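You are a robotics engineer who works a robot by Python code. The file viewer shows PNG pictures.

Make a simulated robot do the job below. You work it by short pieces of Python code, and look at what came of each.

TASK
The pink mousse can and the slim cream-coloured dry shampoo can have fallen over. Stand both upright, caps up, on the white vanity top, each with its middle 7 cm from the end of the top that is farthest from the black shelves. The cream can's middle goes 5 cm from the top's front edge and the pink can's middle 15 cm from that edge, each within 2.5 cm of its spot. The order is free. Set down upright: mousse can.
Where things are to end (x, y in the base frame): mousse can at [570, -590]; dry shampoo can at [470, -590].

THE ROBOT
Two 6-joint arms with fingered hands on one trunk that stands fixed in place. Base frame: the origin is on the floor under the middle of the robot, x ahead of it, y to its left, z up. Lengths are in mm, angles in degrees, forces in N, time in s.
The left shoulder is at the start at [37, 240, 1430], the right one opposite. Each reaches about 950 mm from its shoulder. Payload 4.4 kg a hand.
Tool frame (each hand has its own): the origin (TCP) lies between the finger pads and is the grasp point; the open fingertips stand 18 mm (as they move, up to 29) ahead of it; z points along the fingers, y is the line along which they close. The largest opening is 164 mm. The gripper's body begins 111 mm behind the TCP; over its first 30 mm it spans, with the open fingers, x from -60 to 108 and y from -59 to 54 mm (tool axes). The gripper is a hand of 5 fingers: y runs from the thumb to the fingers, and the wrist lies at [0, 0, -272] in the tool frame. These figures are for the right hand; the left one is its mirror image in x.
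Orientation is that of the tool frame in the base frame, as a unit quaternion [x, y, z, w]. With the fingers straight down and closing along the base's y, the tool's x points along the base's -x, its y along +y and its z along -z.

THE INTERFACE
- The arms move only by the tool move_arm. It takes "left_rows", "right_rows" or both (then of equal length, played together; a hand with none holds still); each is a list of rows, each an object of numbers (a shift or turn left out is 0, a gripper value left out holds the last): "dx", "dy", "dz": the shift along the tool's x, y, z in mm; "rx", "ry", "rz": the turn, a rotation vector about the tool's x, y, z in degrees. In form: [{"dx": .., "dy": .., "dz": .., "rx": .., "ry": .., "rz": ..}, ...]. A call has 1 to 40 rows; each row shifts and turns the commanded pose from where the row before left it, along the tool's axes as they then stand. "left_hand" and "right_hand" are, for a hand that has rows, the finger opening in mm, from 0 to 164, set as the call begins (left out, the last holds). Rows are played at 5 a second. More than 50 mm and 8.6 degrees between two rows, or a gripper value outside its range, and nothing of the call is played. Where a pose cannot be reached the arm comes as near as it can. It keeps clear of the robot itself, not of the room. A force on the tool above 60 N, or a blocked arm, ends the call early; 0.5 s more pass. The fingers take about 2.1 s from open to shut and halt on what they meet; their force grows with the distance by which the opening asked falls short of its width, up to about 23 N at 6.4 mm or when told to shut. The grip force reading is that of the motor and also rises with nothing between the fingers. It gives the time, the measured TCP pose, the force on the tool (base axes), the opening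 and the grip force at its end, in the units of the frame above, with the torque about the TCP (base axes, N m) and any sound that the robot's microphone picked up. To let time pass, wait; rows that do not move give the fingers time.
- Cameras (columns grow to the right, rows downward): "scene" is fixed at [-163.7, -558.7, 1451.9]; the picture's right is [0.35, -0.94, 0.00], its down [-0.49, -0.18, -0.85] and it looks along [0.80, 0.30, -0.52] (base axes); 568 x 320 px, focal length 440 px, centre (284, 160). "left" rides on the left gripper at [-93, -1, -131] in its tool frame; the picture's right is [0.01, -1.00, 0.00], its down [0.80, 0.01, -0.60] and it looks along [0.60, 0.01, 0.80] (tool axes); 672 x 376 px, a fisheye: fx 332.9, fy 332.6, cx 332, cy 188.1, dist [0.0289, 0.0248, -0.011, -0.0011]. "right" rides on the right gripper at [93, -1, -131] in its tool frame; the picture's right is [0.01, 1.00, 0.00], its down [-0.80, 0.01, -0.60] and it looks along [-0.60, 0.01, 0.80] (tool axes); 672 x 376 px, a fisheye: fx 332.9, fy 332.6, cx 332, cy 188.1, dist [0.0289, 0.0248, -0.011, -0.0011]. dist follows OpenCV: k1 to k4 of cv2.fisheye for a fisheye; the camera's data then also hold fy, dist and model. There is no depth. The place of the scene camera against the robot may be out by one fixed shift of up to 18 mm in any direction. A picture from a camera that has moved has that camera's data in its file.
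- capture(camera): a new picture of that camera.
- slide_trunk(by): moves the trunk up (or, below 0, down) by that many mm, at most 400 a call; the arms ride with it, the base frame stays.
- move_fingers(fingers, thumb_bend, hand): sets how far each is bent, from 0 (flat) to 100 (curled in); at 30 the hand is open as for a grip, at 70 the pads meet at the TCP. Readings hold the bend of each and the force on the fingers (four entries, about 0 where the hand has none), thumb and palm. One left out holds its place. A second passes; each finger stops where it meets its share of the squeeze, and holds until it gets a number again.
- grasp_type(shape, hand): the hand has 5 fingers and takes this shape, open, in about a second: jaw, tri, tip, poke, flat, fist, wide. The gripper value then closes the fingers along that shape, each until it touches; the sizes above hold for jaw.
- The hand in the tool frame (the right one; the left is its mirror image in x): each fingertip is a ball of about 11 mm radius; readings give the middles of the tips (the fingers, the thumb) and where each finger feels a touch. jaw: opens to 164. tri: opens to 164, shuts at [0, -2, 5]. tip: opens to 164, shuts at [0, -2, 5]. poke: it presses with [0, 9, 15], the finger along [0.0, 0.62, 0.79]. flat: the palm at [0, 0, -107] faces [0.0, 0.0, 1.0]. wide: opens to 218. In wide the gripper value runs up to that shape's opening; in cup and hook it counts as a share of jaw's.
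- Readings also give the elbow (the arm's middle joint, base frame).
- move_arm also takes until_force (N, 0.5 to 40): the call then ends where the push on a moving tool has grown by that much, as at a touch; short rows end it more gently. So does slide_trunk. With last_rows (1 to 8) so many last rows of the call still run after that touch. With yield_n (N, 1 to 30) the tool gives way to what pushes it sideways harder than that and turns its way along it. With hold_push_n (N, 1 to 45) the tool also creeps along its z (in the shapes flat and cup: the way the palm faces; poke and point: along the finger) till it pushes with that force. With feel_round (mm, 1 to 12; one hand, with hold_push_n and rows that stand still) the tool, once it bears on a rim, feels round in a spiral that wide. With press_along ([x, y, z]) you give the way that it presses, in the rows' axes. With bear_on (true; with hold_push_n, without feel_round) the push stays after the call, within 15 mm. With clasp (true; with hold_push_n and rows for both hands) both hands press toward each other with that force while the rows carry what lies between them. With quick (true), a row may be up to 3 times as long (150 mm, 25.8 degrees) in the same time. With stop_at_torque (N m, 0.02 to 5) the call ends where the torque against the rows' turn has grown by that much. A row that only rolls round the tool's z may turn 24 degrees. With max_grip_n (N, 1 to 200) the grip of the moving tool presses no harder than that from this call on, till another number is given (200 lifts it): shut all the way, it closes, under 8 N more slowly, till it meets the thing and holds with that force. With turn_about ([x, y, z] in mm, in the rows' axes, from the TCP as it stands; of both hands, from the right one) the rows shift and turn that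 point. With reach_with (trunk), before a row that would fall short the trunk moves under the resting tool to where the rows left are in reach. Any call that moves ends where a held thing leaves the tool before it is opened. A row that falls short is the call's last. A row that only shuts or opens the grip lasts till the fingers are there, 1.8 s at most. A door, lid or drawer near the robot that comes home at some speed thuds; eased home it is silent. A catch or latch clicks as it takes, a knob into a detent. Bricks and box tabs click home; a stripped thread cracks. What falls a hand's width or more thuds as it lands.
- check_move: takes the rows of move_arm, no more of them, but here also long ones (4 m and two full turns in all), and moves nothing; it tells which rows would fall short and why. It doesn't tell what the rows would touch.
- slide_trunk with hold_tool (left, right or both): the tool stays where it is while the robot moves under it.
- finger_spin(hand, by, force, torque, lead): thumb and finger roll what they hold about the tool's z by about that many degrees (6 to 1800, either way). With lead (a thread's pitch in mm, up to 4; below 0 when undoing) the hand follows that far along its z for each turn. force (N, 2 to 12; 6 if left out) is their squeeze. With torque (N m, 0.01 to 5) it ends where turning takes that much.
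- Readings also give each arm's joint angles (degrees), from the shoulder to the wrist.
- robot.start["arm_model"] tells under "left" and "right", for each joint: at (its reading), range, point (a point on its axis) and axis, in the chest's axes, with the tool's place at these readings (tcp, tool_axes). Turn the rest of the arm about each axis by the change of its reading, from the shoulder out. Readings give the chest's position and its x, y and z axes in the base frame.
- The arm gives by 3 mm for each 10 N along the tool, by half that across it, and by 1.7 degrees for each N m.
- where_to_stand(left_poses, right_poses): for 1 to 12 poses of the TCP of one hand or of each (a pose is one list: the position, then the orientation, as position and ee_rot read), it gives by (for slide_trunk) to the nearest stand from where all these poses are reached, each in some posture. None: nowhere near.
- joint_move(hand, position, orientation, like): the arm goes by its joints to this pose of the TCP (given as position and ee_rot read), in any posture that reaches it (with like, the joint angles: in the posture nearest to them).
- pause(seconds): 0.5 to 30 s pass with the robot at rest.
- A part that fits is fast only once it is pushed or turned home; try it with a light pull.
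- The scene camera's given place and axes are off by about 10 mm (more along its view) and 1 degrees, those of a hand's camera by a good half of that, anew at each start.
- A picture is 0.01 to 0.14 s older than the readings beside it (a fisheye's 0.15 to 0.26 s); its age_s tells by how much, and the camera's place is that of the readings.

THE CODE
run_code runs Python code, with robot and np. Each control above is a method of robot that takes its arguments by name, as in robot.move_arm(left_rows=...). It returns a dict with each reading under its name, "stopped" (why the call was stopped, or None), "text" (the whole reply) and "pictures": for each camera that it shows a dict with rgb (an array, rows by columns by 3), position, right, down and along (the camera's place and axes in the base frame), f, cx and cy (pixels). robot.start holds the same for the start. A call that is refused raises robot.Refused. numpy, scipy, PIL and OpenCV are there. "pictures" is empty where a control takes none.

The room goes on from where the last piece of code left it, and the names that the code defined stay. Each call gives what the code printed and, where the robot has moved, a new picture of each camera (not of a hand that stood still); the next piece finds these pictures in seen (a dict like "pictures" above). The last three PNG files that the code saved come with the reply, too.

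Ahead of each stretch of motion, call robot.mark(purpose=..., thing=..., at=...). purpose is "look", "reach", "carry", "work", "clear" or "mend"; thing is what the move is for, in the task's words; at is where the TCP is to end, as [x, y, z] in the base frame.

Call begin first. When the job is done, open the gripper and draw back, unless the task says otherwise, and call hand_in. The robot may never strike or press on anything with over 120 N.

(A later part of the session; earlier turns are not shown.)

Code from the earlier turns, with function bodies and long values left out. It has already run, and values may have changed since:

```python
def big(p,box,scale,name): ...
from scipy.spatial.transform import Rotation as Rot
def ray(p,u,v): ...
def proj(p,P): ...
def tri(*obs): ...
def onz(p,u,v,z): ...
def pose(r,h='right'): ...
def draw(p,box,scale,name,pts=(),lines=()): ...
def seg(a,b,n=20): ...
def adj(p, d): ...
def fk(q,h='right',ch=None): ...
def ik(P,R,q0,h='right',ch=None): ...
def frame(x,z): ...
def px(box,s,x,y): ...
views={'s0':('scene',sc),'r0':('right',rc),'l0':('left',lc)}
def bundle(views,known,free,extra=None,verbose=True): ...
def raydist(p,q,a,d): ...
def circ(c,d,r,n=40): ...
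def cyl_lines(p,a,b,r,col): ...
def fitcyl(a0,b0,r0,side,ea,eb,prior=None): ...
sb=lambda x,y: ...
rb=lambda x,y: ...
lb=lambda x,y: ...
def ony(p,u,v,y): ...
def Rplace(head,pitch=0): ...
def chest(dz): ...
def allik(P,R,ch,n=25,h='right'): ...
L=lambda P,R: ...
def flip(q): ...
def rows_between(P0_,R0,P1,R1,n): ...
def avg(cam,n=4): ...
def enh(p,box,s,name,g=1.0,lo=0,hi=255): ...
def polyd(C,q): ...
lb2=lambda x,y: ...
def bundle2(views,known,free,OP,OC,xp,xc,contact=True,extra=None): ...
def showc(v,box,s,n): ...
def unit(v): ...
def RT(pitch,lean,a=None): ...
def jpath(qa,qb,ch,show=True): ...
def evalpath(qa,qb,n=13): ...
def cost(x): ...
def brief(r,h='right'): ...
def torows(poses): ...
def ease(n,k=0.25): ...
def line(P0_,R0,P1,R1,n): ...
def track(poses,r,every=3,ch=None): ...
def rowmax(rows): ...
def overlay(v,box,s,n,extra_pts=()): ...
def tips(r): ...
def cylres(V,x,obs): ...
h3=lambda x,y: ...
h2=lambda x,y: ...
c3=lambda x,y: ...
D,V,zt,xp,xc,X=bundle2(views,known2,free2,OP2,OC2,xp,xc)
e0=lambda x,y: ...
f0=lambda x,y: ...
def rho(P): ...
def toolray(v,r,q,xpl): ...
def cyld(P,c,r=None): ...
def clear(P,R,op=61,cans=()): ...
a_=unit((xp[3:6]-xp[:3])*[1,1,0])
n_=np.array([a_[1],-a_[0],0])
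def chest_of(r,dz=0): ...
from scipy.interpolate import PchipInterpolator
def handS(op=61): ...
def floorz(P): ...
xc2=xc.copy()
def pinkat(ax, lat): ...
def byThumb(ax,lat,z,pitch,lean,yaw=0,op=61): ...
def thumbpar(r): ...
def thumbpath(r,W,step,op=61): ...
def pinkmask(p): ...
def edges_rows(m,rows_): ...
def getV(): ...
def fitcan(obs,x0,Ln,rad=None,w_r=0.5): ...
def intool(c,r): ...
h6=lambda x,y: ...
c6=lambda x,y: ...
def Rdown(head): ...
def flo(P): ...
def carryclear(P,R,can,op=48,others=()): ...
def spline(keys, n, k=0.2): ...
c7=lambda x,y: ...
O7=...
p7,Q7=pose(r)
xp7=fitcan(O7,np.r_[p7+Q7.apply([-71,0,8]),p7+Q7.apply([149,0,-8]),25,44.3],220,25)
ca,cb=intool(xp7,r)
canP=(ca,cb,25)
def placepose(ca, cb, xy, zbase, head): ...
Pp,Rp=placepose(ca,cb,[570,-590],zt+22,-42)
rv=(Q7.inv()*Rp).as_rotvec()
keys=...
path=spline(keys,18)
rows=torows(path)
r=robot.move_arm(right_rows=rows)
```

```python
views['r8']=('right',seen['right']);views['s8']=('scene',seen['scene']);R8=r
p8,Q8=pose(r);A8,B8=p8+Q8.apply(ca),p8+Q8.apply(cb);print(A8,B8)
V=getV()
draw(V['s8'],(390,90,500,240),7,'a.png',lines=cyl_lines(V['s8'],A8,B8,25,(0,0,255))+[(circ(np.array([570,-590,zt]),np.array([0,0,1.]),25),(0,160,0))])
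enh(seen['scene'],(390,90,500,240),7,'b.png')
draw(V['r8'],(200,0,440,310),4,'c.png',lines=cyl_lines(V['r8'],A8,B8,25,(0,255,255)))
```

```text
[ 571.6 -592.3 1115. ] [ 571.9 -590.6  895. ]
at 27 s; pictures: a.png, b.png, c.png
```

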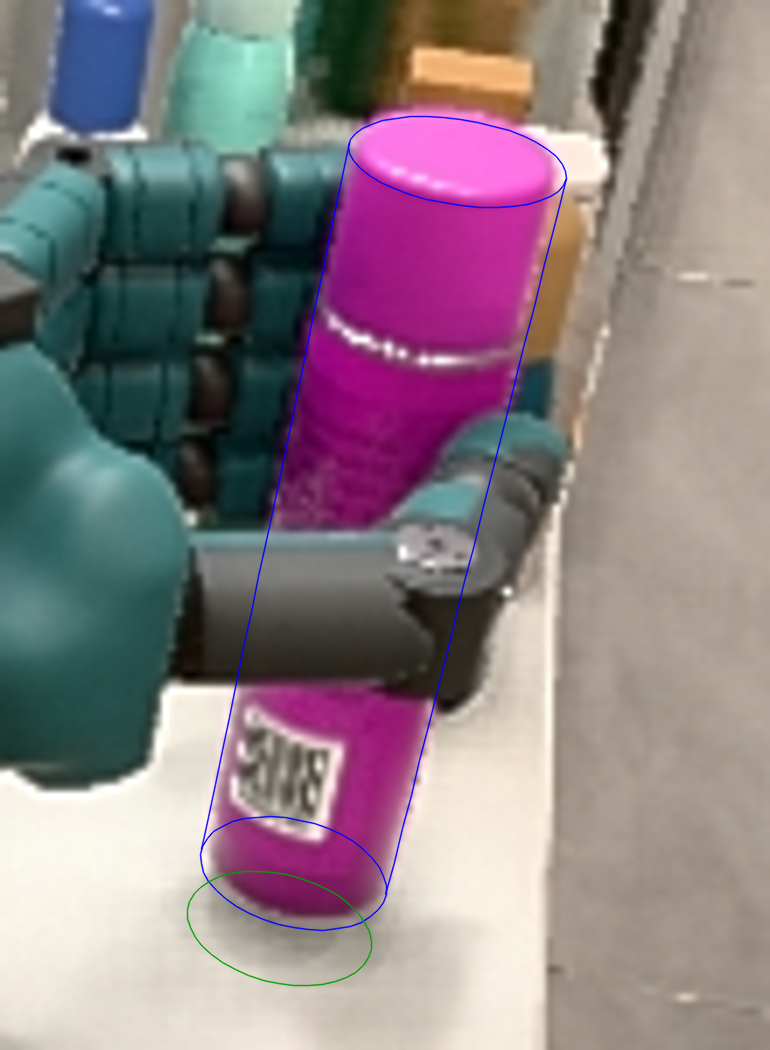

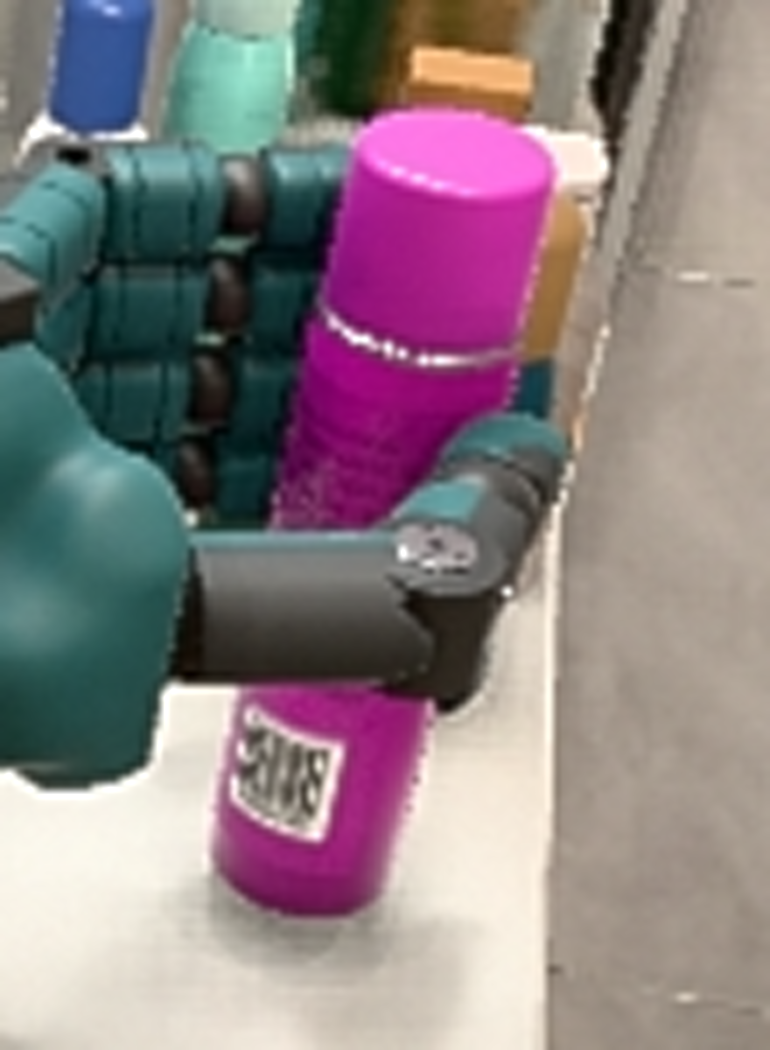

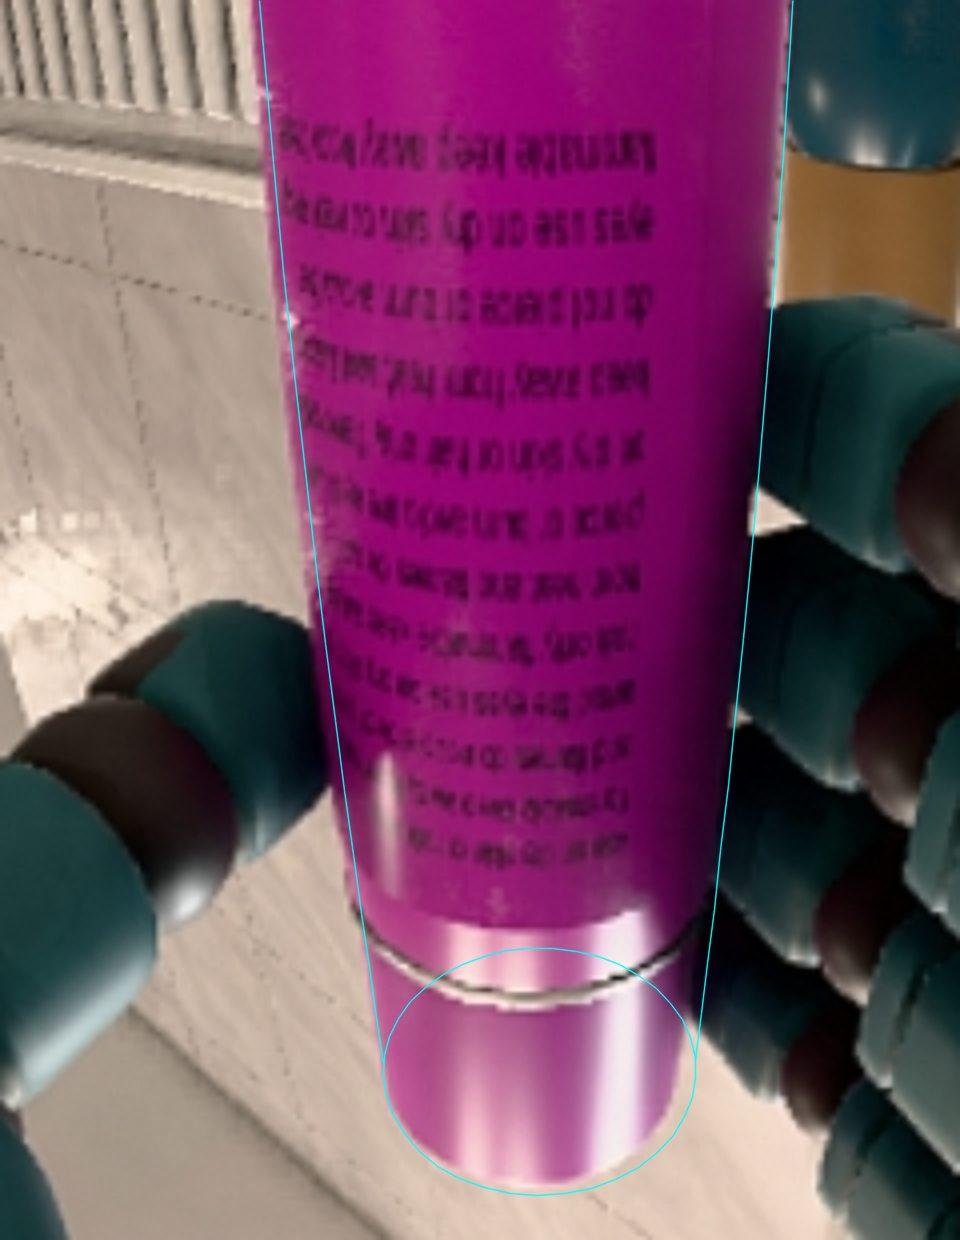

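```python
def shiftrows(r,steps):
    p,R=pose(r);return [dict(zip(('dx','dy','dz'),map(float,R.inv().apply(s)))) for s in steps]
steps=[[-.5,0,-5],[-.5,0,-5],[-.5,0,-4],[0,0,-3]]+[[0,0,-2]]*7
r=robot.move_arm(right_rows=shiftrows(r,steps),until_force=3);brief(r)
p9,Q9=pose(r);print(p9+Q9.apply(ca),p9+Q9.apply(cb))
```

```text
t 28.5 stopped stopped in row 4 (right hand): the force on the tool changed by as much as was asked; the commanded pose now lies on the row's line, as far along as the tool got
  position [567.4, -589.1, 1034.3]
  ee_rot [0.261, 0.643, -0.246, 0.677]
  force [0.6, -0.4, -1.7]
  torque [-0.02, 0.08, 0.03]
  grip_width 47.0
  grasp_force 22.7
  bend [59.0, 58.0]
  finger forces [1.3, 4.0, 10.4, 4.5, 20.3, 0.1]
  fingertips [[43.0, 32.7, 5.9], [14.2, 33.1, 7.1], [-14.1, 33.4, 6.0], [-42.5, 32.3, 6.4], [0.9, -35.9, 2.4]]
  joint angles [-2.0, 34.9, 0.0, 108.4, -47.7, -52.6, -11.4]
[ 566.9 -592.2 1106.4] [ 566.7 -589.9  886.4]
at 28 s; pictures: scene, right
```

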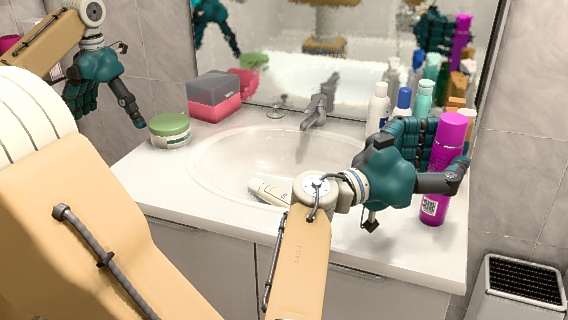

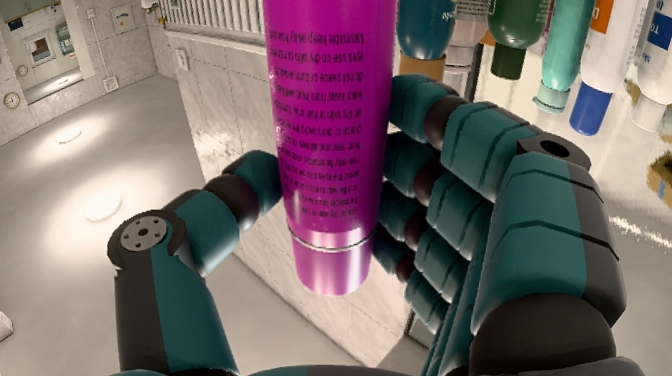

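```python
r=robot.pause(seconds=0.5);brief(r)
s9=avg('scene',2);V=getV();s9v=adj(s9,D['scene'])
enh(s9,(405,180,470,245),14,'a.png',1.5)
draw(s9v,(405,180,470,245),14,'b.png',lines=cyl_lines(s9v,p9+Q9.apply(ca),p9+Q9.apply(cb),25,(0,0,255))+[(circ(np.array([567,-590,zt]),np.array([0,0,1.]),25),(0,160,0))])
```

```text
t 29.0 stopped None
  position [567.3, -589.0, 1034.4]
  ee_rot [0.262, 0.643, -0.247, 0.676]
  force [-0.6, -0.2, -2.6]
  torque [0.01, 0.05, 0.01]
  grip_width 46.5
  grasp_force 23.0
  bend [59.0, 59.0]
  finger forces [1.2, 3.8, 10.0, 4.3, 19.5, 0.0]
  fingertips [[43.0, 32.7, 5.9], [14.2, 33.1, 7.1], [-14.1, 33.4, 6.0], [-42.5, 32.3, 6.4], [-0.4, -35.8, 2.8]]
  joint angles [-2.0, 34.9, 0.0, 108.4, -47.8, -52.6, -11.4]
at 29 s; pictures: scene, a.png, b.png
```

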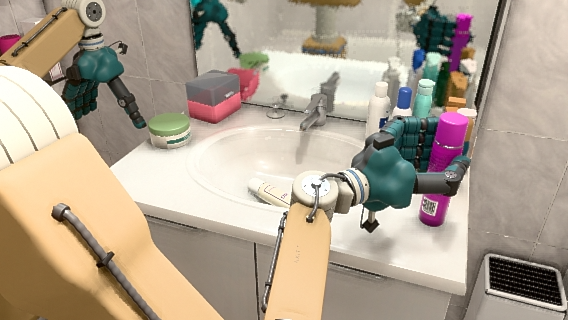

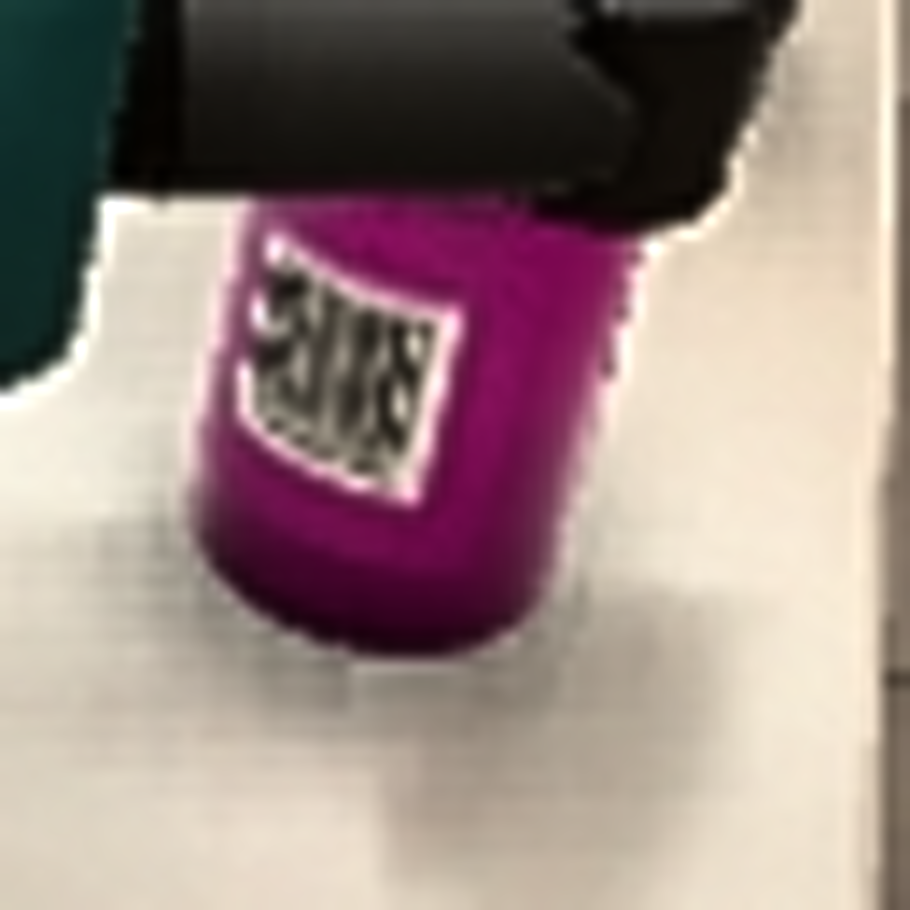

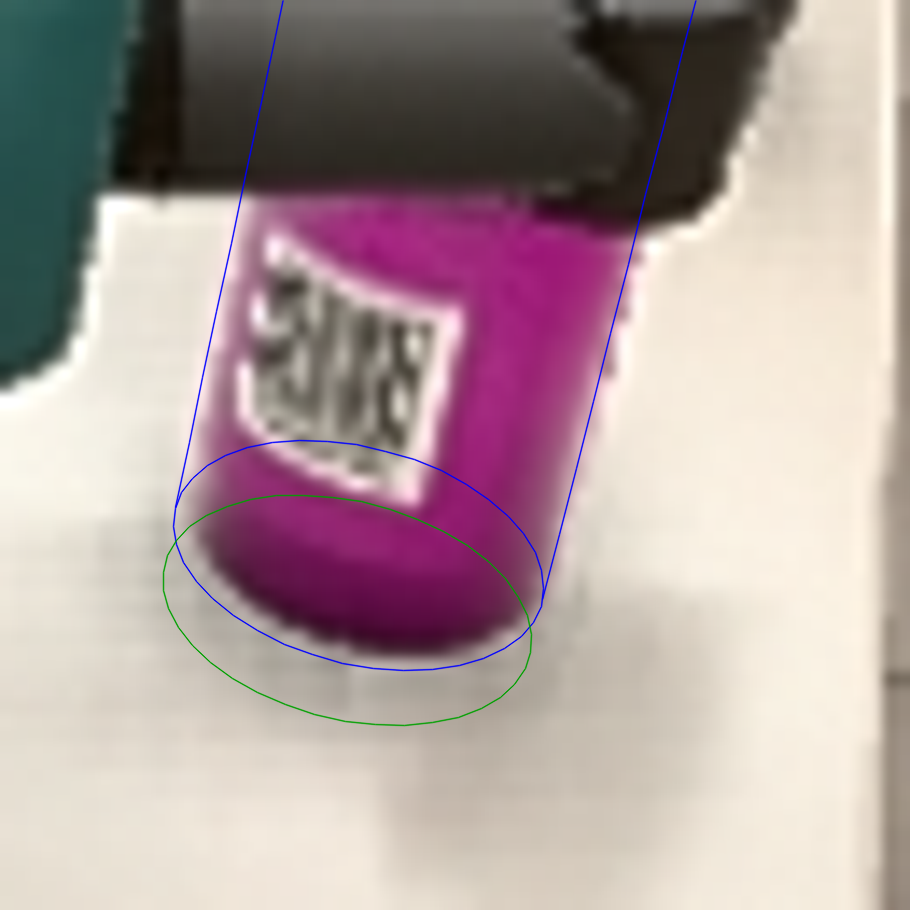

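```python
steps=[[0,0,-2]]*10
r=robot.move_arm(right_rows=shiftrows(r,steps)+[{},{}],until_force=4);brief(r)
p9,Q9=pose(r);print(p9+Q9.apply(ca),p9+Q9.apply(cb))
```

```text
t 30.1 stopped stopped in row 3 (right hand): the force on the tool changed by as much as was asked; the commanded pose now lies on the row's line, as far along as the tool got
  position [569.0, -589.6, 1033.4]
  ee_rot [0.26, 0.643, -0.246, 0.677]
  force [0.0, 0.1, -1.5]
  torque [0.02, 0.03, 0.01]
  grip_width 46.5
  grasp_force 22.9
  bend [59.0, 59.0]
  finger forces [1.3, 3.8, 10.0, 4.2, 19.2, 0.0]
  fingertips [[43.0, 32.7, 5.9], [14.2, 33.1, 7.1], [-14.1, 33.4, 6.0], [-42.5, 32.3, 6.4], [-0.7, -36.8, 2.9]]
  joint angles [-2.1, 34.7, 0.0, 108.6, -47.9, -52.5, -11.5]
[ 568.6 -592.6 1105.5] [ 568.3 -590.6  885.5]
at 30 s; pictures: scene
```

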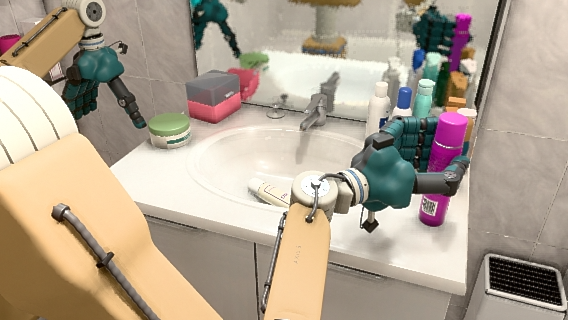

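```python
R9=r;pinkS=np.r_[p9+Q9.apply(ca),p9+Q9.apply(cb),25,44]
views['s9']=('scene',s9)
xc=xc2.copy();xp=pinkS.copy()
overlay('s9',(235,165,315,215),14,'a.png')
overlay('r7',(170,0,290,90),9,'b.png')
enh(s9,(235,165,315,215),14,'c.png',2.0,60,255)
```

```text
at 30 s; pictures: a.png, b.png, c.png
```

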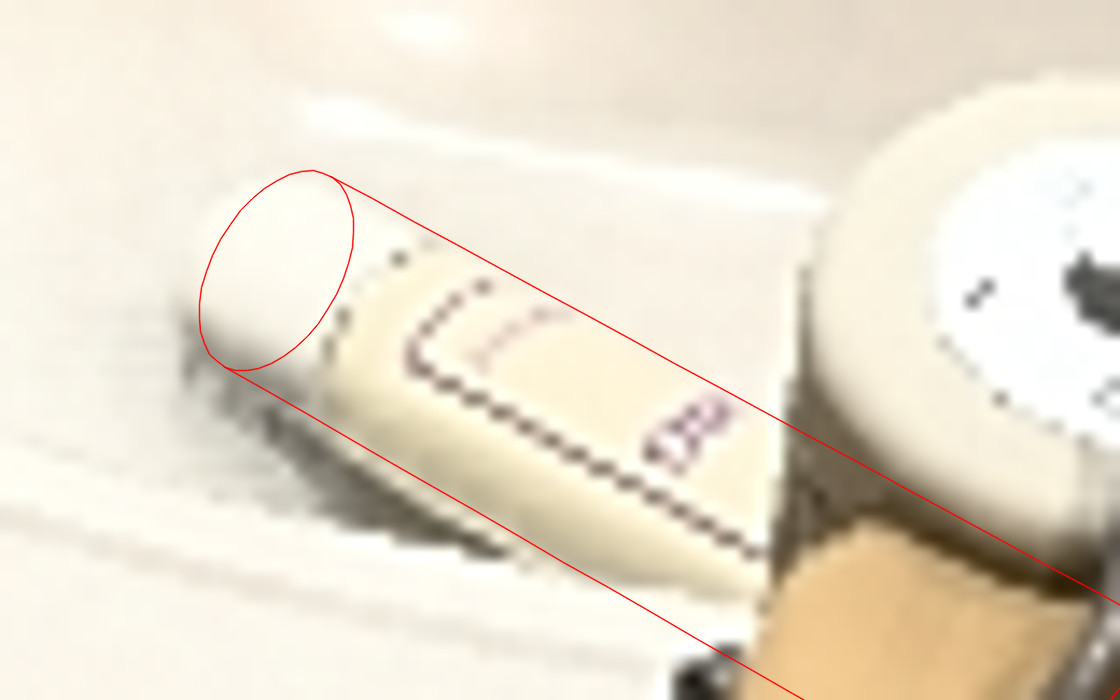

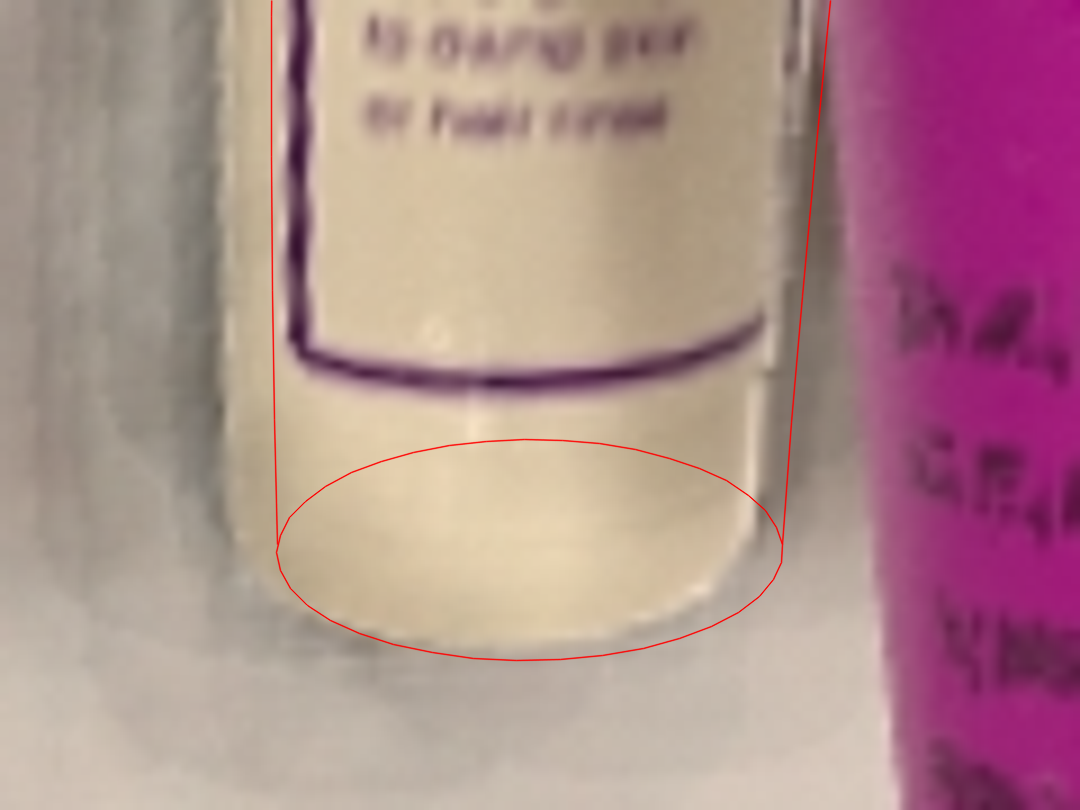

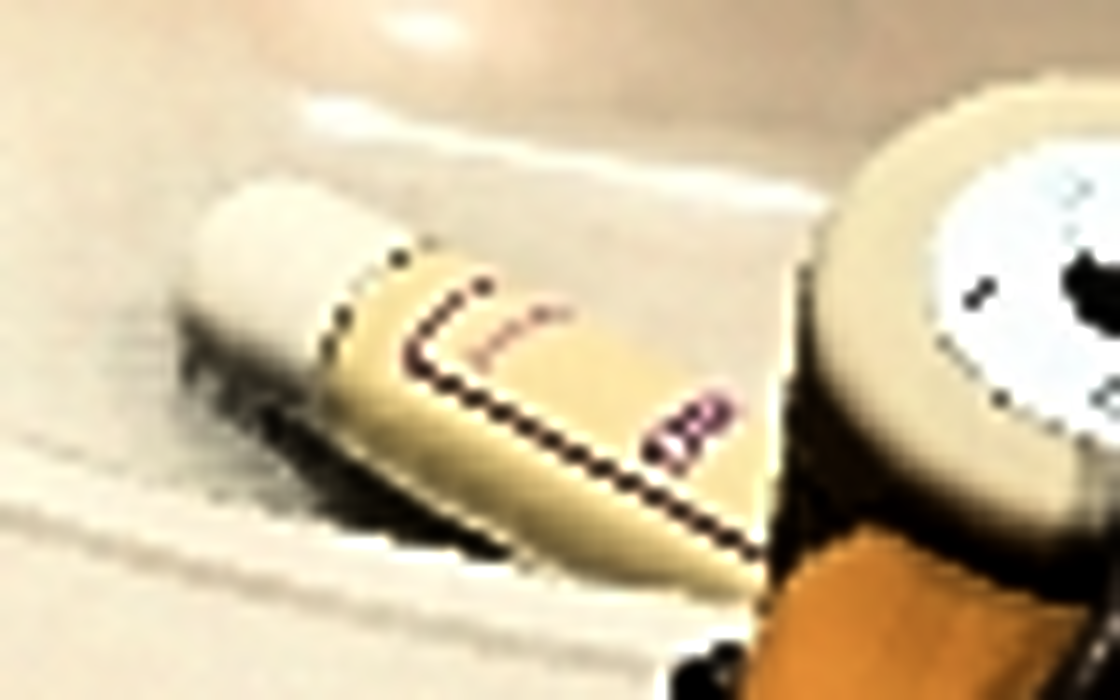

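```python
ZT=885.
xc=xc2.copy();xc[:3]+=-2*n_+1.5*a_;xc[3:6]+=-2.5*n_+1.5*a_;xc[6]=21
dC=unit(xc[:3]-xc[3:6]);Gc=xc[3:6]+110*dC
Rc=frame(dC,[0,0,-1])*Rot.from_euler('x',-2,degrees=True)
Pc=Gc-Rc.apply([0,-1.5,3.0]);print(Pc,clear(Pc,Rc,72,cans=(('cream',xc),)))
pA,RA=pose(r);zA=RA.apply([0,0,1])
Phc=Pc-Rc.apply([0,0,60])
rv=(RA.inv()*Rc).as_rotvec();print(np.degrees(rv))
keys=[(pA,RA),(pA-55*zA+[0,0,6],RA),(np.array([520,-470,1030.]),RA*Rot.from_rotvec(rv*.25)),(np.array([600,-325,940.]),RA*Rot.from_rotvec(rv*.75)),(Phc,Rc)]
path=spline(keys,26,0.15)
for P,R in path[::2]: print(P,carryclear(P,R,None,80,others=(('pink',pinkS),('cream',xc))))
track(path,r,3,chest_of(r));rows=torows(path);print(rowmax(rows));print(robot.check_move(right_rows=rows)['text'][:200])
# later carry
cc_a,cc_b=np.array([93,0,3.]),np.array([-110,0,3.])
for hd in(-10,-20,-30):
    Pq,Rq=placepose(cc_a,cc_b,[470,-590],ZT+20,hd)
    pth=line(Pc+[-20,-20,130],Rc,Pq,Rq,20);print('heading',hd,np.degrees((Rc.inv()*Rq).magnitude()))
    rr=dict(r);rr['right_joint angles']=[38,15,0,80,10,-104,28];track(pth,rr,4,chest_of(r))
```

```text
[ 655.5 -241.4  785.7] {'bowl': (5, 0), 'tap': 62, 'cream': np.float64(13.0)}
[55.  77.2 52.9]
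[ 569.  -589.6 1033.4] {'hand_top': 34, 'can_top': 0, 'tap': 296, 'bottles': 80, 'pink': 12, 'cream': 225}
[ 549.7 -576.8 1035.5] {'hand_top': 35, 'can_top': 0, 'tap': 300, 'bottles': 104, 'pink': 15, 'cream': 229}
[ 527.9 -551.5 1037.3] {'hand_top': 38, 'can_top': 0, 'tap': 301, 'bottles': 136, 'pink': 34, 'cream': 223}
[ 522.6 -517.4 1035.6] {'hand_top': 51, 'can_top': 0, 'tap': 282, 'bottles': 159, 'pink': 49, 'cream': 215}
[ 520.2 -482.4 1031.8] {'hand_top': 74, 'can_top': 0, 'tap': 263, 'bottles': 171, 'pink': 77, 'cream': 213}
[ 522.5 -450.1 1025.3] {'hand_top': 100, 'can_top': 0, 'tap': 244, 'bottles': 180, 'pink': 100, 'cream': 200}
[ 534.9 -419.2 1011.5] {'hand_top': 99, 'can_top': 0, 'tap': 216, 'bottles': 181, 'pink': 118, 'cream': 182}
[ 554.  -389.2  992. ] {'hand_top': 79, 'can_top': 0, 'tap': 182, 'bottles': 175, 'pink': 139, 'cream': 162}
[ 575.9 -359.8  969.1] {'hand_top': 57, 'can_top': 0, 'tap': 145, 'bottles': 164, 'pink': 163, 'cream': 142}
[ 596.3 -331.   945. ] {'hand_top': 46, 'can_top': 0, 'tap': 113, 'bottles': 160, 'pink': 189, 'cream': 121}
[ 613.6 -302.6  919.5] {'hand_top': 48, 'can_top': 0, 'tap': 86, 'bottles': 159, 'pink': 215, 'cream': 100}
[ 631.  -274.9  889. ] {'hand_top': 55, 'can_top': 0, 'tap': 60, 'bottles': 151, 'pink': 241, 'cream': 74}
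[ 645.7 -252.5  861.2] {'hand_top': 56, 'can_top': 0, 'tap': 42, 'bottles': 148, 'pink': 263, 'cream': 53}
[ 653.5 -240.7  845.6] {'hand_top': 51, 'can_top': 0, 'tap': 36, 'bottles': 147, 'pink': 269, 'cream': 43}
0 [ 569.  -589.6 1033.4] [ -2.1  34.9   0.  108.8 -47.2 -52.8 -12.1] 0.0 elbow [  45.  -447.9  976.4]
3 [ 536.3 -565.9 1036.8] [ -6.9  32.4   0.  115.8 -49.2 -54.2 -14.1] 0.0 elbow [  14.4 -435.5  968.2]
6 [ 522.6 -517.4 1035.6] [ -3.9  20.8   0.  123.1 -46.9 -62.9 -26.2] 0.0 elbow [  31.6 -371.3  935.7]
9 [ 520.1 -466.  1029.3] [  8.3   9.1   0.  126.1 -44.8 -85.7 -34.2] 0.0 elbow [ 110.5 -298.7  925. ]
12 [ 534.9 -419.2 1011.5] [  21.1    6.6    0.   119.6  -41.6 -106.   -28. ] 0.0 elbow [ 188.6 -275.8  948.3]
15 [ 564.9 -374.4  980.8] [  29.7    7.     0.   107.8  -32.7 -115.   -13.5] 6.7 elbow [ 237.1 -269.5  974.6]
16 [ 575.9 -359.8  969.1] [  31.5    6.8    0.   103.7  -29.3 -115.    -8.1] 13.0 elbow [ 246.2 -266.7  980.4]
17 [ 586.5 -345.4  957. ] [  33.3    7.3    0.    99.4  -24.8 -115.    -2.5] 17.3 elbow [ 256.2 -267.2  987.7]
18 [ 596.3 -331.   945. ] [  35.4    8.1    0.    94.9  -19.3 -115.     3.1] 19.2 elbow [ 267.1 -270.   996.4]
19 [ 605.  -316.7  932.9] [  37.5    9.2    0.    90.3  -13.3 -115.     8.6] 18.5 elbow [ 278.4 -273.8 1006.3]
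20 [ 613.6 -302.6  919.5] [  39.9   10.3    0.    85.3   -7.2 -115.    13.7] 13.9 elbow [ 290.2 -277.  1017.4]
21 [ 622.3 -288.7  904.8] [  42.1   11.     0.    80.4   -1.8 -115.    18.2] 5.3 elbow [ 300.7 -278.1 1028.1]
24 [ 645.7 -252.5  861.2] [  46.2   11.7    0.    66.5    9.6 -108.    27.4] 0.0 elbow [ 318.8 -276.7 1047.9]
26 [ 653.5 -240.7  845.6] [  47.6   11.9    0.    60.9   13.1 -104.4   29.5] 0.0 elbow [ 325.1 -275.7 1055.4]
max joint step [4.6 4.8 0.  5.  6.1 8.3 5.6]
(np.float64(22.66637572438109), np.float64(7.1644335994702715))
right hand would fall short: row 16, 17, 18 (row 16: joint 5 at its end (1 is at the shoulder); short by 20.0 mm and 5.0 degrees; another posture of the arm reaches the last pose; with reach_with the 
heading -10 112.50731864223559
0 [ 635.5 -261.4  915.7] [  47.7   16.2    0.    71.7   17.8 -115.    30.9] 3.8 elbow [ 326.5 -301.2 1062.7]
1 [ 632.1 -268.   917.7] [  45.8   17.5    0.    75.3   19.7 -115.    32.6] 2.7 elbow [ 318.6 -311.7 1055.7]
4 [ 612.7 -305.8  929.1] [  35.7   26.2    0.    91.5   31.9 -110.3   43.4] 0.0 elbow [ 269.1 -375.8 1030.5]
8 [ 572.  -385.1  953.1] [ 11.5  51.9   0.  111.8  53.7 -76.2  66.9] 0.0 elbow [ 120.6 -520.  1059.8]
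12 [ 530.5 -465.8  977.6] [-19.4  77.7   0.  118.2  38.1 -23.3 109.2] 0.0 elbow [  -5.5 -590.6 1193.8]
14 [ 509.8 -506.2  989.8] [-29.   79.4   0.  117.6 -20.4 -16.8 172. ] 5.4 elbow [ -33.  -590.4 1211.2]
15 [ 499.4 -526.4  995.9] [-27.9  72.5   0.  118.2 -24.3 -21.8 172. ] 24.0 elbow [ -46.8 -579.2 1173.2]
16 [ 489.8 -545.1 1001.6] [-27.   66.8   0.  119.3 -27.8 -27.5 172. ] 40.8 elbow [ -56.5 -566.6 1142.4]
17 [ 481.8 -560.7 1006.3] [-26.2  62.5   0.  120.4 -30.7 -32.5 172. ] 54.5 elbow [ -62.5 -554.8 1119.1]
18 [ 475.3 -573.3 1010.1] [-25.6  59.2   0.  121.2 -32.8 -36.4 172. ] 65.4 elbow [ -65.7 -545.  1101.9]
19 [ 470.4 -582.9 1013. ] [-25.   57.    0.  121.8 -34.4 -39.4 172. ] 73.5 elbow [ -67.1 -537.5 1089.9]
20 [ 467.  -589.5 1015. ] [-24.6  55.5   0.  122.1 -35.4 -41.3 172. ] 79.0 elbow [ -67.5 -532.5 1082.1]
max joint step [ 8.   7.4  0.   6.2 30.  14.  33.6]
heading -20 117.96857359328708
0 [ 635.5 -261.4  915.7] [  47.7   16.2    0.    71.7   17.8 -115.    30.9] 3.8 elbow [ 326.5 -301.2 1062.7]
1 [ 632.1 -268.   917.7] [  45.7   17.4    0.    75.5   19.5 -115.    32.7] 2.7 elbow [ 318.3 -311.3 1055.2]
4 [ 612.7 -305.8  929.1] [  35.3   25.6    0.    92.5   30.1 -110.4   44.2] 0.0 elbow [ 267.8 -372.5 1027.5]
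8 [ 572.  -384.9  953.1] [ 11.2  49.4   0.  114.4  47.  -78.4  70.7] 0.0 elbow [ 120.8 -510.2 1047.6]
12 [ 530.6 -465.5  977.6] [-17.4  71.9   0.  122.5  24.8 -34.2 118.2] 0.0 elbow [  -8.4 -581.  1159.1]
15 [ 499.5 -526.   995.9] [-28.6  70.    0.  122.  -25.7 -30.7 172. ] 5.7 elbow [ -55.6 -573.5 1161.1]
16 [ 490.  -544.6 1001.6] [-27.3  63.3   0.  122.3 -30.1 -35.2 172. ] 19.7 elbow [ -65.4 -556.7 1124.8]
17 [ 481.9 -560.3 1006.3] [-26.1  58.5   0.  122.7 -33.4 -39.3 172. ] 31.6 elbow [ -69.7 -542.1 1099. ]
18 [ 475.5 -572.8 1010.1] [-25.1  55.    0.  123.  -35.7 -42.7 172. ] 41.4 elbow [ -70.8 -530.6 1080.8]
19 [ 470.5 -582.4 1013. ] [-24.2  52.7   0.  123.2 -37.3 -45.4 172. ] 48.8 elbow [ -70.3 -522.3 1068.5]
20 [ 467.2 -589.  1015. ] [-23.6  51.2   0.  123.4 -38.3 -47.2 172. ] 54.0 elbow [ -69.3 -516.8 1060.7]
max joint step [ 7.4  6.7  0.   6.6 19.5 12.2 21.4]
heading -30 123.78756612602274
0 [ 635.5 -261.4  915.7] [  47.7   16.2    0.    71.7   17.8 -115.    30.9] 3.8 elbow [ 326.5 -301.2 1062.7]
1 [ 632.1 -268.   917.7] [  45.7   17.3    0.    75.6   19.2 -115.    32.8] 2.7 elbow [ 318.  -310.9 1054.8]
4 [ 612.7 -305.7  929.1] [  35.1   24.8    0.    93.4   28.1 -110.6   44.8] 0.0 elbow [ 266.8 -368.6 1024.6]
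8 [ 572.1 -384.7  953.1] [ 11.3  46.1   0.  116.6  40.  -81.5  73.6] 0.0 elbow [ 123.3 -496.6 1033. ]
12 [ 530.8 -465.2  977.6] [-14.3  63.5   0.  125.8  16.9 -46.1 118.6] 0.0 elbow [  -6.9 -561.7 1110.9]
16 [ 490.2 -544.2 1001.6] [-26.3  59.    0.  124.3 -30.8 -41.8 169.7] 0.0 elbow [ -69.6 -543.9 1102.1]
17 [ 482.1 -559.8 1006.3] [-25.3  54.5   0.  123.8 -35.8 -44.6 172. ] 7.7 elbow [ -73.  -528.4 1078.6]
18 [ 475.7 -572.4 1010.1] [-23.9  50.6   0.  123.7 -38.5 -47.7 172. ] 17.0 elbow [ -71.6 -514.5 1058.7]
19 [ 470.8 -582.  1013. ] [-22.8  48.2   0.  123.6 -40.3 -50.3 172. ] 24.2 elbow [ -69.  -504.9 1045.8]
20 [ 467.4 -588.5 1015. ] [-21.9  46.6   0.  123.6 -41.4 -52.1 172. ] 29.3 elbow [ -66.4 -498.9 1037.9]
max joint step [ 6.8  5.9  0.   6.9 13.  10.2 14.7]
at 30 s; pictures: scene
```

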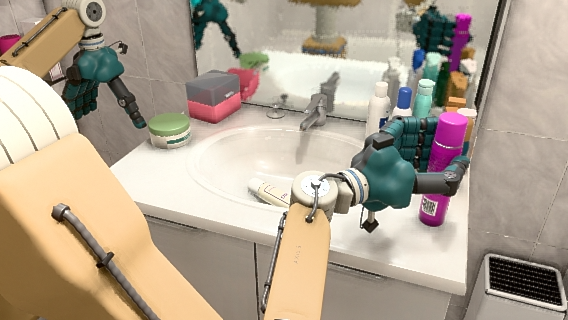

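```python
def jspline(keys,r,n,k=0.15,q=None,ch=None):
    # smooth joint-space path through tool poses; ends are made exact
    ch=ch or chest_of(r);q=np.array(r['right_joint angles']) if q is None else np.array(q,float);Q=[]
    for key in keys:
        q,e=ik(key[0],key[1],key[2] if len(key)>2 else q,ch=ch);Q.append(q)
        if e>1: print('key not reached',key[0],q,e)
    Q=np.array(Q);Ps=np.array([k_[0] for k_ in keys],float);Rs=Rot.concatenate([k_[1] for k_ in keys])
    dd=np.maximum(np.linalg.norm(np.diff(Ps,axis=0),axis=1)/3.5,np.degrees((Rs[:-1].inv()*Rs[1:]).magnitude()))
    s=np.r_[0,np.cumsum(dd)];s/=s[-1];f=PchipInterpolator(s,Q)
    out=[fk(f(t),ch=ch)[:2] for t in ease(n,k)];out[0]=keys[0][:2];out[-1]=keys[-1][:2]
    return out,Q
Rc=frame(dC,[0,0,-1])*Rot.from_euler('x',-3,degrees=True);Pc=Gc-Rc.apply([0,-1.5,3.0]);Phc=Pc-Rc.apply([0,0,60])
ch=chest_of(r)
qb,_=ik(pA-55*zA+[0,0,6],RA,r['right_joint angles'],ch=ch);qhv,_=ik(Phc,Rc,[47,12,0,60,13,-104,29],ch=ch)
Pm,Rm,_=fk(qb+(qhv-qb)*.55,ch=ch);print(Pm)
keys=[(pA,RA),(pA-55*zA+[0,0,6],RA),(Pm+[-15,10,45],Rm),(Phc,Rc)]
path,Q=jspline(keys,r,24)
for P,R in path[::2]: print(P,carryclear(P,R,None,76,others=(('pink',pinkS),('cream',xc))))
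track(path,r,4,ch);rows=torows(path);print(rowmax(rows));print(robot.check_move(right_rows=rows)['text'][:200])
for hd in(-50,-62,-70):
    Pq,Rq=placepose(cc_a,cc_b,[470,-590],ZT,hd);qq,e=ik(Pq,Rq,[-7,21,0,110,-63,-65,165],ch=ch)
    print(hd,qq,round(e,1),fk(qq,ch=ch)[2][3],carryclear(Pq,Rq,None,66,others=(('pink',pinkS),)))
```

```text
[ 635.1 -479.7  850.9]
[ 569.  -589.6 1033.4] {'hand_top': 34, 'can_top': 0, 'tap': 296, 'bottles': 81, 'pink': 10, 'cream': 225}
[ 548.4 -567.9 1037.2] {'hand_top': 36, 'can_top': 0, 'tap': 297, 'bottles': 110, 'pink': 15, 'cream': 225}
[ 526.5 -553.4 1033.1] {'hand_top': 35, 'can_top': 0, 'tap': 301, 'bottles': 136, 'pink': 33, 'cream': 222}
[ 531.3 -559.5 1005.9] {'hand_top': 23, 'can_top': 0, 'tap': 290, 'bottles': 124, 'pink': 15, 'cream': 205}
[ 552.1 -557.   969.2] {'hand_top': 17, 'can_top': 0, 'tap': 262, 'bottles': 99, 'pink': 5, 'cream': 166}
[ 580.9 -533.6  932.7] {'hand_top': 12, 'can_top': 0, 'tap': 223, 'bottles': 78, 'pink': 8, 'cream': 130}
[ 608.5 -492.7  905.9] {'hand_top': -17, 'can_top': 0, 'tap': 177, 'bottles': 79, 'pink': 50, 'cream': 120}
[ 629.2 -448.1  887.5] {'hand_top': -18, 'can_top': 0, 'tap': 136, 'bottles': 82, 'pink': 102, 'cream': 109}
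[ 643.3 -401.   872.4] {'hand_top': 15, 'can_top': 0, 'tap': 96, 'bottles': 92, 'pink': 142, 'cream': 57}
[ 651.4 -352.2  860.9] {'hand_top': 39, 'can_top': 0, 'tap': 62, 'bottles': 106, 'pink': 182, 'cream': 25}
[ 654.4 -303.3  852.8] {'hand_top': 53, 'can_top': 0, 'tap': 41, 'bottles': 123, 'pink': 223, 'cream': 27}
[ 653.7 -261.5  847.8] {'hand_top': 54, 'can_top': 0, 'tap': 35, 'bottles': 138, 'pink': 254, 'cream': 36}
[ 652.5 -240.3  845.6] {'hand_top': 51, 'can_top': 0, 'tap': 38, 'bottles': 149, 'pink': 269, 'cream': 42}
0 [ 569.  -589.6 1033.4] [ -2.1  34.9   0.  108.8 -47.2 -52.8 -12.1] 0.0 elbow [  45.  -447.9  976.4]
4 [ 526.5 -553.4 1033.1] [ -7.5  29.4   0.  118.1 -49.6 -55.7 -16.3] 0.0 elbow [   9.9 -419.3  958.8]
8 [ 552.1 -557.   969.2] [  2.8  25.1   0.  111.3 -37.3 -70.4  -8.6] 0.0 elbow [  75.8 -394.9  948.5]
12 [ 608.5 -492.7  905.9] [ 19.   21.8   0.   99.1 -18.2 -87.6   4. ] 0.0 elbow [ 177.6 -367.8  966. ]
16 [ 643.3 -401.   872.4] [ 30.4  18.    0.   87.2  -5.3 -96.3  13.9] 0.0 elbow [ 243.5 -334.8  992.1]
20 [ 654.4 -303.3  852.8] [  40.5   14.1    0.    73.2    5.8 -102.5   23.4] 0.0 elbow [ 294.4 -299.4 1025.6]
24 [ 652.5 -240.3  845.6] [  46.7   11.6    0.    62.8   12.3 -104.4   29.7] 0.0 elbow [ 320.8 -275.2 1050.2]
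max joint step [4.2 1.7 0.  3.7 5.  4.7 3.3]
(np.float64(28.17711889632702), np.float64(8.755878730944124))
every row is in reach
right fingertips at the last pose, as now bent (base frame): [[701.0, -212.0, 842.0], [690.0, -239.0, 842.0], [680.0, -265.0, 842.0], [669.0, -291.0, 842.0], [620.0, -226.0, 841.
-50 [-13.8  29.4   0.  117.8 -54.5 -60.1 168.2] 0.0 [ -30.7 -418.3  963.5] {'hand_top': 59, 'can_top': 0, 'tap': 356, 'bottles': 170, 'pink': 30}
-62 [ -5.8  21.3   0.  113.2 -62.1 -69.6 163.7] 0.0 [  19.4 -374.1  936.9] {'hand_top': 58, 'can_top': 0, 'tap': 344, 'bottles': 163, 'pink': 22}
-70 [ -0.3  17.9   0.  108.5 -67.2 -76.3 163. ] 0.0 [  55.3 -354.   930.4] {'hand_top': 58, 'can_top': 0, 'tap': 339, 'bottles': 159, 'pink': 17}
at 30 s; pictures: scene
```

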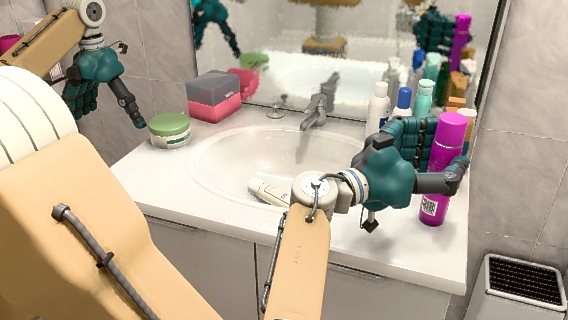

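```python
rv=(RA.inv()*Rc).as_rotvec()
def mk(k2,f2,k3,f3,n=24,lean=0):
    keys=[(pA,RA),(pA-55*zA+[0,0,4],RA),(np.array(k2,float),RA*Rot.from_rotvec(rv*f2)*Rot.from_euler('x',-lean*.6,degrees=True)),(np.array(k3,float),RA*Rot.from_rotvec(rv*f3)*Rot.from_euler('x',-lean,degrees=True)),(Phc,Rc)]
    return spline(keys,n,0.15)
path=mk([535,-478,1008],.2,[607,-345,918],.66,24,8)
for P,R in path[::2]: print(P,carryclear(P,R,None,76,others=(('pink',pinkS),('cream',xc))))
track(path,r,2,ch);rows=torows(path);print(rowmax(rows));print(robot.check_move(right_rows=rows)['text'][:200])
```

```text
[ 569.  -589.6 1033.4] {'hand_top': 34, 'can_top': 0, 'tap': 296, 'bottles': 81, 'pink': 10, 'cream': 225}
[ 546.8 -576.8 1034.9] {'hand_top': 34, 'can_top': 0, 'tap': 302, 'bottles': 106, 'pink': 13, 'cream': 229}
[ 528.2 -547.5 1035. ] {'hand_top': 36, 'can_top': 0, 'tap': 298, 'bottles': 139, 'pink': 33, 'cream': 220}
[ 531.6 -502.9 1019.9] {'hand_top': 42, 'can_top': 0, 'tap': 266, 'bottles': 160, 'pink': 47, 'cream': 199}
[ 538.4 -462.9 1000.3] {'hand_top': 53, 'can_top': 0, 'tap': 236, 'bottles': 173, 'pink': 77, 'cream': 178}
[ 553.2 -429.   979.6] {'hand_top': 62, 'can_top': 0, 'tap': 202, 'bottles': 169, 'pink': 107, 'cream': 151}
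[ 573.4 -397.8  957.1] {'hand_top': 40, 'can_top': 0, 'tap': 166, 'bottles': 161, 'pink': 138, 'cream': 129}
[ 594.  -367.8  934.4] {'hand_top': 23, 'can_top': 0, 'tap': 131, 'bottles': 152, 'pink': 169, 'cream': 112}
[ 610.5 -337.6  912.9] {'hand_top': 29, 'can_top': 0, 'tap': 104, 'bottles': 151, 'pink': 193, 'cream': 85}
[ 624.4 -307.6  892.3] {'hand_top': 37, 'can_top': 0, 'tap': 81, 'bottles': 155, 'pink': 218, 'cream': 68}
[ 637.2 -278.3  872.1] {'hand_top': 46, 'can_top': 0, 'tap': 59, 'bottles': 151, 'pink': 242, 'cream': 56}
[ 647.5 -253.2  854.6] {'hand_top': 53, 'can_top': 0, 'tap': 43, 'bottles': 148, 'pink': 265, 'cream': 47}
[ 652.5 -240.3  845.6] {'hand_top': 51, 'can_top': 0, 'tap': 38, 'bottles': 149, 'pink': 269, 'cream': 42}
0 [ 569.  -589.6 1033.4] [ -2.1  34.9   0.  108.8 -47.2 -52.8 -12.1] 0.0 elbow [  45.  -447.9  976.4]
2 [ 546.8 -576.8 1034.9] [ -5.4  33.8   0.  113.2 -48.5 -53.8 -12.9] 0.0 elbow [  24.  -442.6  972.5]
4 [ 528.2 -547.5 1035. ] [ -7.3  28.6   0.  118.5 -49.7 -55.2 -17.4] 0.0 elbow [  10.6 -415.1  956.4]
6 [ 531.6 -502.9 1019.9] [ -3.   17.9   0.  122.3 -45.4 -62.4 -26.8] 0.0 elbow [  37.8 -354.4  929.8]
8 [ 538.4 -462.9 1000.3] [  3.3   9.7   0.  123.3 -41.8 -73.9 -29.9] 0.0 elbow [  78.7 -304.6  920.5]
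10 [ 553.2 -429.   979.6] [ 10.1   5.5   0.  120.  -39.9 -84.  -26.7] 0.0 elbow [ 121.5 -276.   924.8]
12 [ 573.4 -397.8  957.1] [ 16.8   3.9   0.  113.9 -37.3 -92.1 -19.6] 0.0 elbow [ 161.8 -262.   936.2]
14 [ 594.  -367.8  934.4] [ 23.2   3.9   0.  106.3 -32.5 -98.7 -10.7] 0.0 elbow [ 198.9 -257.1  951.9]
16 [ 610.5 -337.6  912.9] [  29.1    4.9    0.    98.1  -25.3 -104.1   -0.9] 0.0 elbow [ 232.3 -257.4  970.7]
18 [ 624.4 -307.6  892.3] [  34.7    6.7    0.    89.   -15.2 -107.8    9.4] 0.0 elbow [ 263.1 -262.3  992.6]
20 [ 637.2 -278.3  872.1] [  40.1    9.     0.    78.6   -3.4 -108.4   19.3] 0.0 elbow [ 290.5 -268.8 1016.8]
22 [ 647.5 -253.2  854.6] [  44.5   10.8    0.    68.5    7.1 -106.4   26.6] 0.0 elbow [ 311.2 -273.5 1038.7]
24 [ 652.5 -240.3  845.6] [  46.7   11.6    0.    62.8   12.3 -104.4   29.7] 0.0 elbow [ 320.8 -275.2 1050.2]
max joint step [3.4 5.7 0.  5.6 6.  5.9 5.2]
(np.float64(25.17302912331898), np.float64(7.084819313404454))
every row is in reach
right fingertips at the last pose, as now bent (base frame): [[700.0, -212.0, 842.0], [690.0, -239.0, 842.0], [679.0, -265.0, 842.0], [669.0, -291.0, 842.0], [619.0, -226.0, 841.
at 30 s; pictures: scene
```

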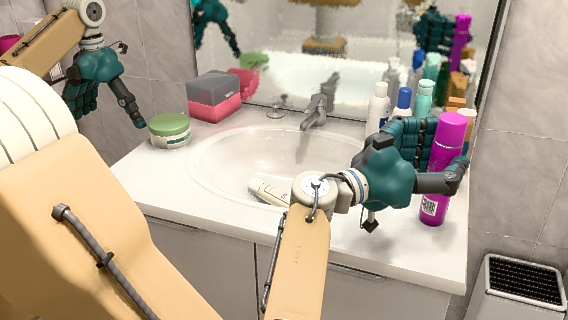

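```python
keys=[(pA,RA),(pA-25*zA,RA),(pA-52*zA+[0,0,2],RA),(np.array([530,-480,1012.]),RA*Rot.from_rotvec(rv*.2)*Rot.from_euler('x',-4,degrees=True)),(np.array([612,-342,930.]),RA*Rot.from_rotvec(rv*.66)*Rot.from_euler('x',-7,degrees=True)),(Phc,Rc)]
path=spline(keys,24,0.18)
C=[carryclear(P,R,None,78,others=(('pink',pinkS),('cream',xc))) for P,R in path]
for k in('hand_top','tap','pink','cream'): print(k,[c[k] for c in C])
track(path,r,6,ch);rows=torows(path);print(rowmax(rows));cm=robot.check_move(right_rows=rows)['text'];print(cm[:100])
if cm.startswith('every') and min(c['hand_top'] for c in C)>25 and min(c['pink'] for c in C)>8:
    robot.mark(purpose='clear',thing='pink mousse can',at=[round(float(v)) for v in pA-52*zA])
    r=robot.move_arm(right_rows=shiftrows(r,[[0,0,-0.6]])+[{}],right_hand=78);brief(r)
    if r['right_grip_width']>70:
        robot.mark(purpose='reach',thing='dry shampoo can',at=[round(float(v)) for v in Pc])
        r=robot.move_arm(right_rows=rows);brief(r)
```

```text
hand_top [34, 33, 33, 33, 34, 37, 43, 50, 59, 67, 72, 62, 51, 40, 35, 38, 42, 45, 48, 51, 53, 55, 55, 52, 50]
tap [296, 296, 296, 299, 298, 284, 269, 256, 243, 227, 208, 188, 167, 146, 127, 110, 97, 86, 75, 65, 54, 46, 42, 39, 38]
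pink [11, 12, 14, 23, 31, 35, 47, 64, 80, 95, 110, 125, 141, 158, 173, 187, 199, 211, 224, 236, 248, 258, 266, 268, 269]
cream [225, 225, 225, 223, 219, 210, 201, 195, 184, 172, 160, 149, 139, 132, 124, 107, 94, 84, 76, 67, 60, 53, 48, 45, 43]
0 [ 569.  -589.6 1033.4] [ -2.1  34.9   0.  108.8 -47.2 -52.8 -12.1] 0.0 elbow [  45.  -447.9  976.4]
6 [ 530.  -506.8 1022.1] [ -3.2  18.6   0.  122.2 -45.7 -62.4 -26.4] 0.0 elbow [  36.4 -358.3  931. ]
12 [ 572.3 -396.3  967.6] [ 18.7   4.1   0.  114.1 -37.5 -95.4 -20.2] 0.0 elbow [ 173.2 -262.3  940.6]
18 [ 629.5 -303.1  900.8] [  36.9    7.2    0.    87.3  -14.1 -109.3   10.2] 0.0 elbow [ 274.2 -262.1 1001.6]
24 [ 652.5 -240.3  845.6] [  46.7   11.6    0.    62.8   12.3 -104.4   29.7] 0.0 elbow [ 320.8 -275.2 1050.2]
max joint step [3.9 5.7 0.  5.4 6.2 6.8 5.4]
(np.float64(24.749083692791046), np.float64(7.561418299679167))
every row is in reach
right fingertips at the last pose, as now bent (base frame): [[701.0, -211.0, 
t 31.6 stopped None
  position [568.9, -590.0, 1033.1]
  ee_rot [0.261, 0.642, -0.246, 0.678]
  force [0.1, -0.7, -0.1]
  torque [0.0, 0.01, -0.04]
  grip_width 76.7
  grasp_force 0.0
  bend [51.0, 51.0]
  finger forces [0.0, 0.1, 0.0, 0.0, 0.0, 0.1]
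  fingertips [[42.5, 50.0, 5.3], [13.8, 49.8, 6.4], [-13.9, 50.1, 6.0], [-43.6, 50.2, 5.8], [0.0, -53.0, 3.2]]
  joint angles [-2.1, 34.8, 0.0, 108.4, -48.0, -52.4, -11.2]
t 36.9 stopped None
  position [653.4, -237.9, 844.8]
  ee_rot [0.827, 0.562, 0.014, 0.023]
  force [0.6, 0.4, 0.0]
  torque [0.02, 0.01, -0.02]
  grip_width 76.9
  grasp_force 0.0
  bend [51.0, 51.0]
  finger forces [0.1, 0.0, 0.0, 0.0, 0.0, 0.0]
  fingertips [[42.5, 50.0, 5.3], [13.8, 49.8, 6.4], [-13.9, 50.1, 6.0], [-43.6, 50.2, 5.8], [0.0, -53.0, 3.2]]
  joint angles [46.4, 11.5, 0.0, 63.2, 11.9, -104.1, 29.7]
at 37 s; pictures: scene, right
```

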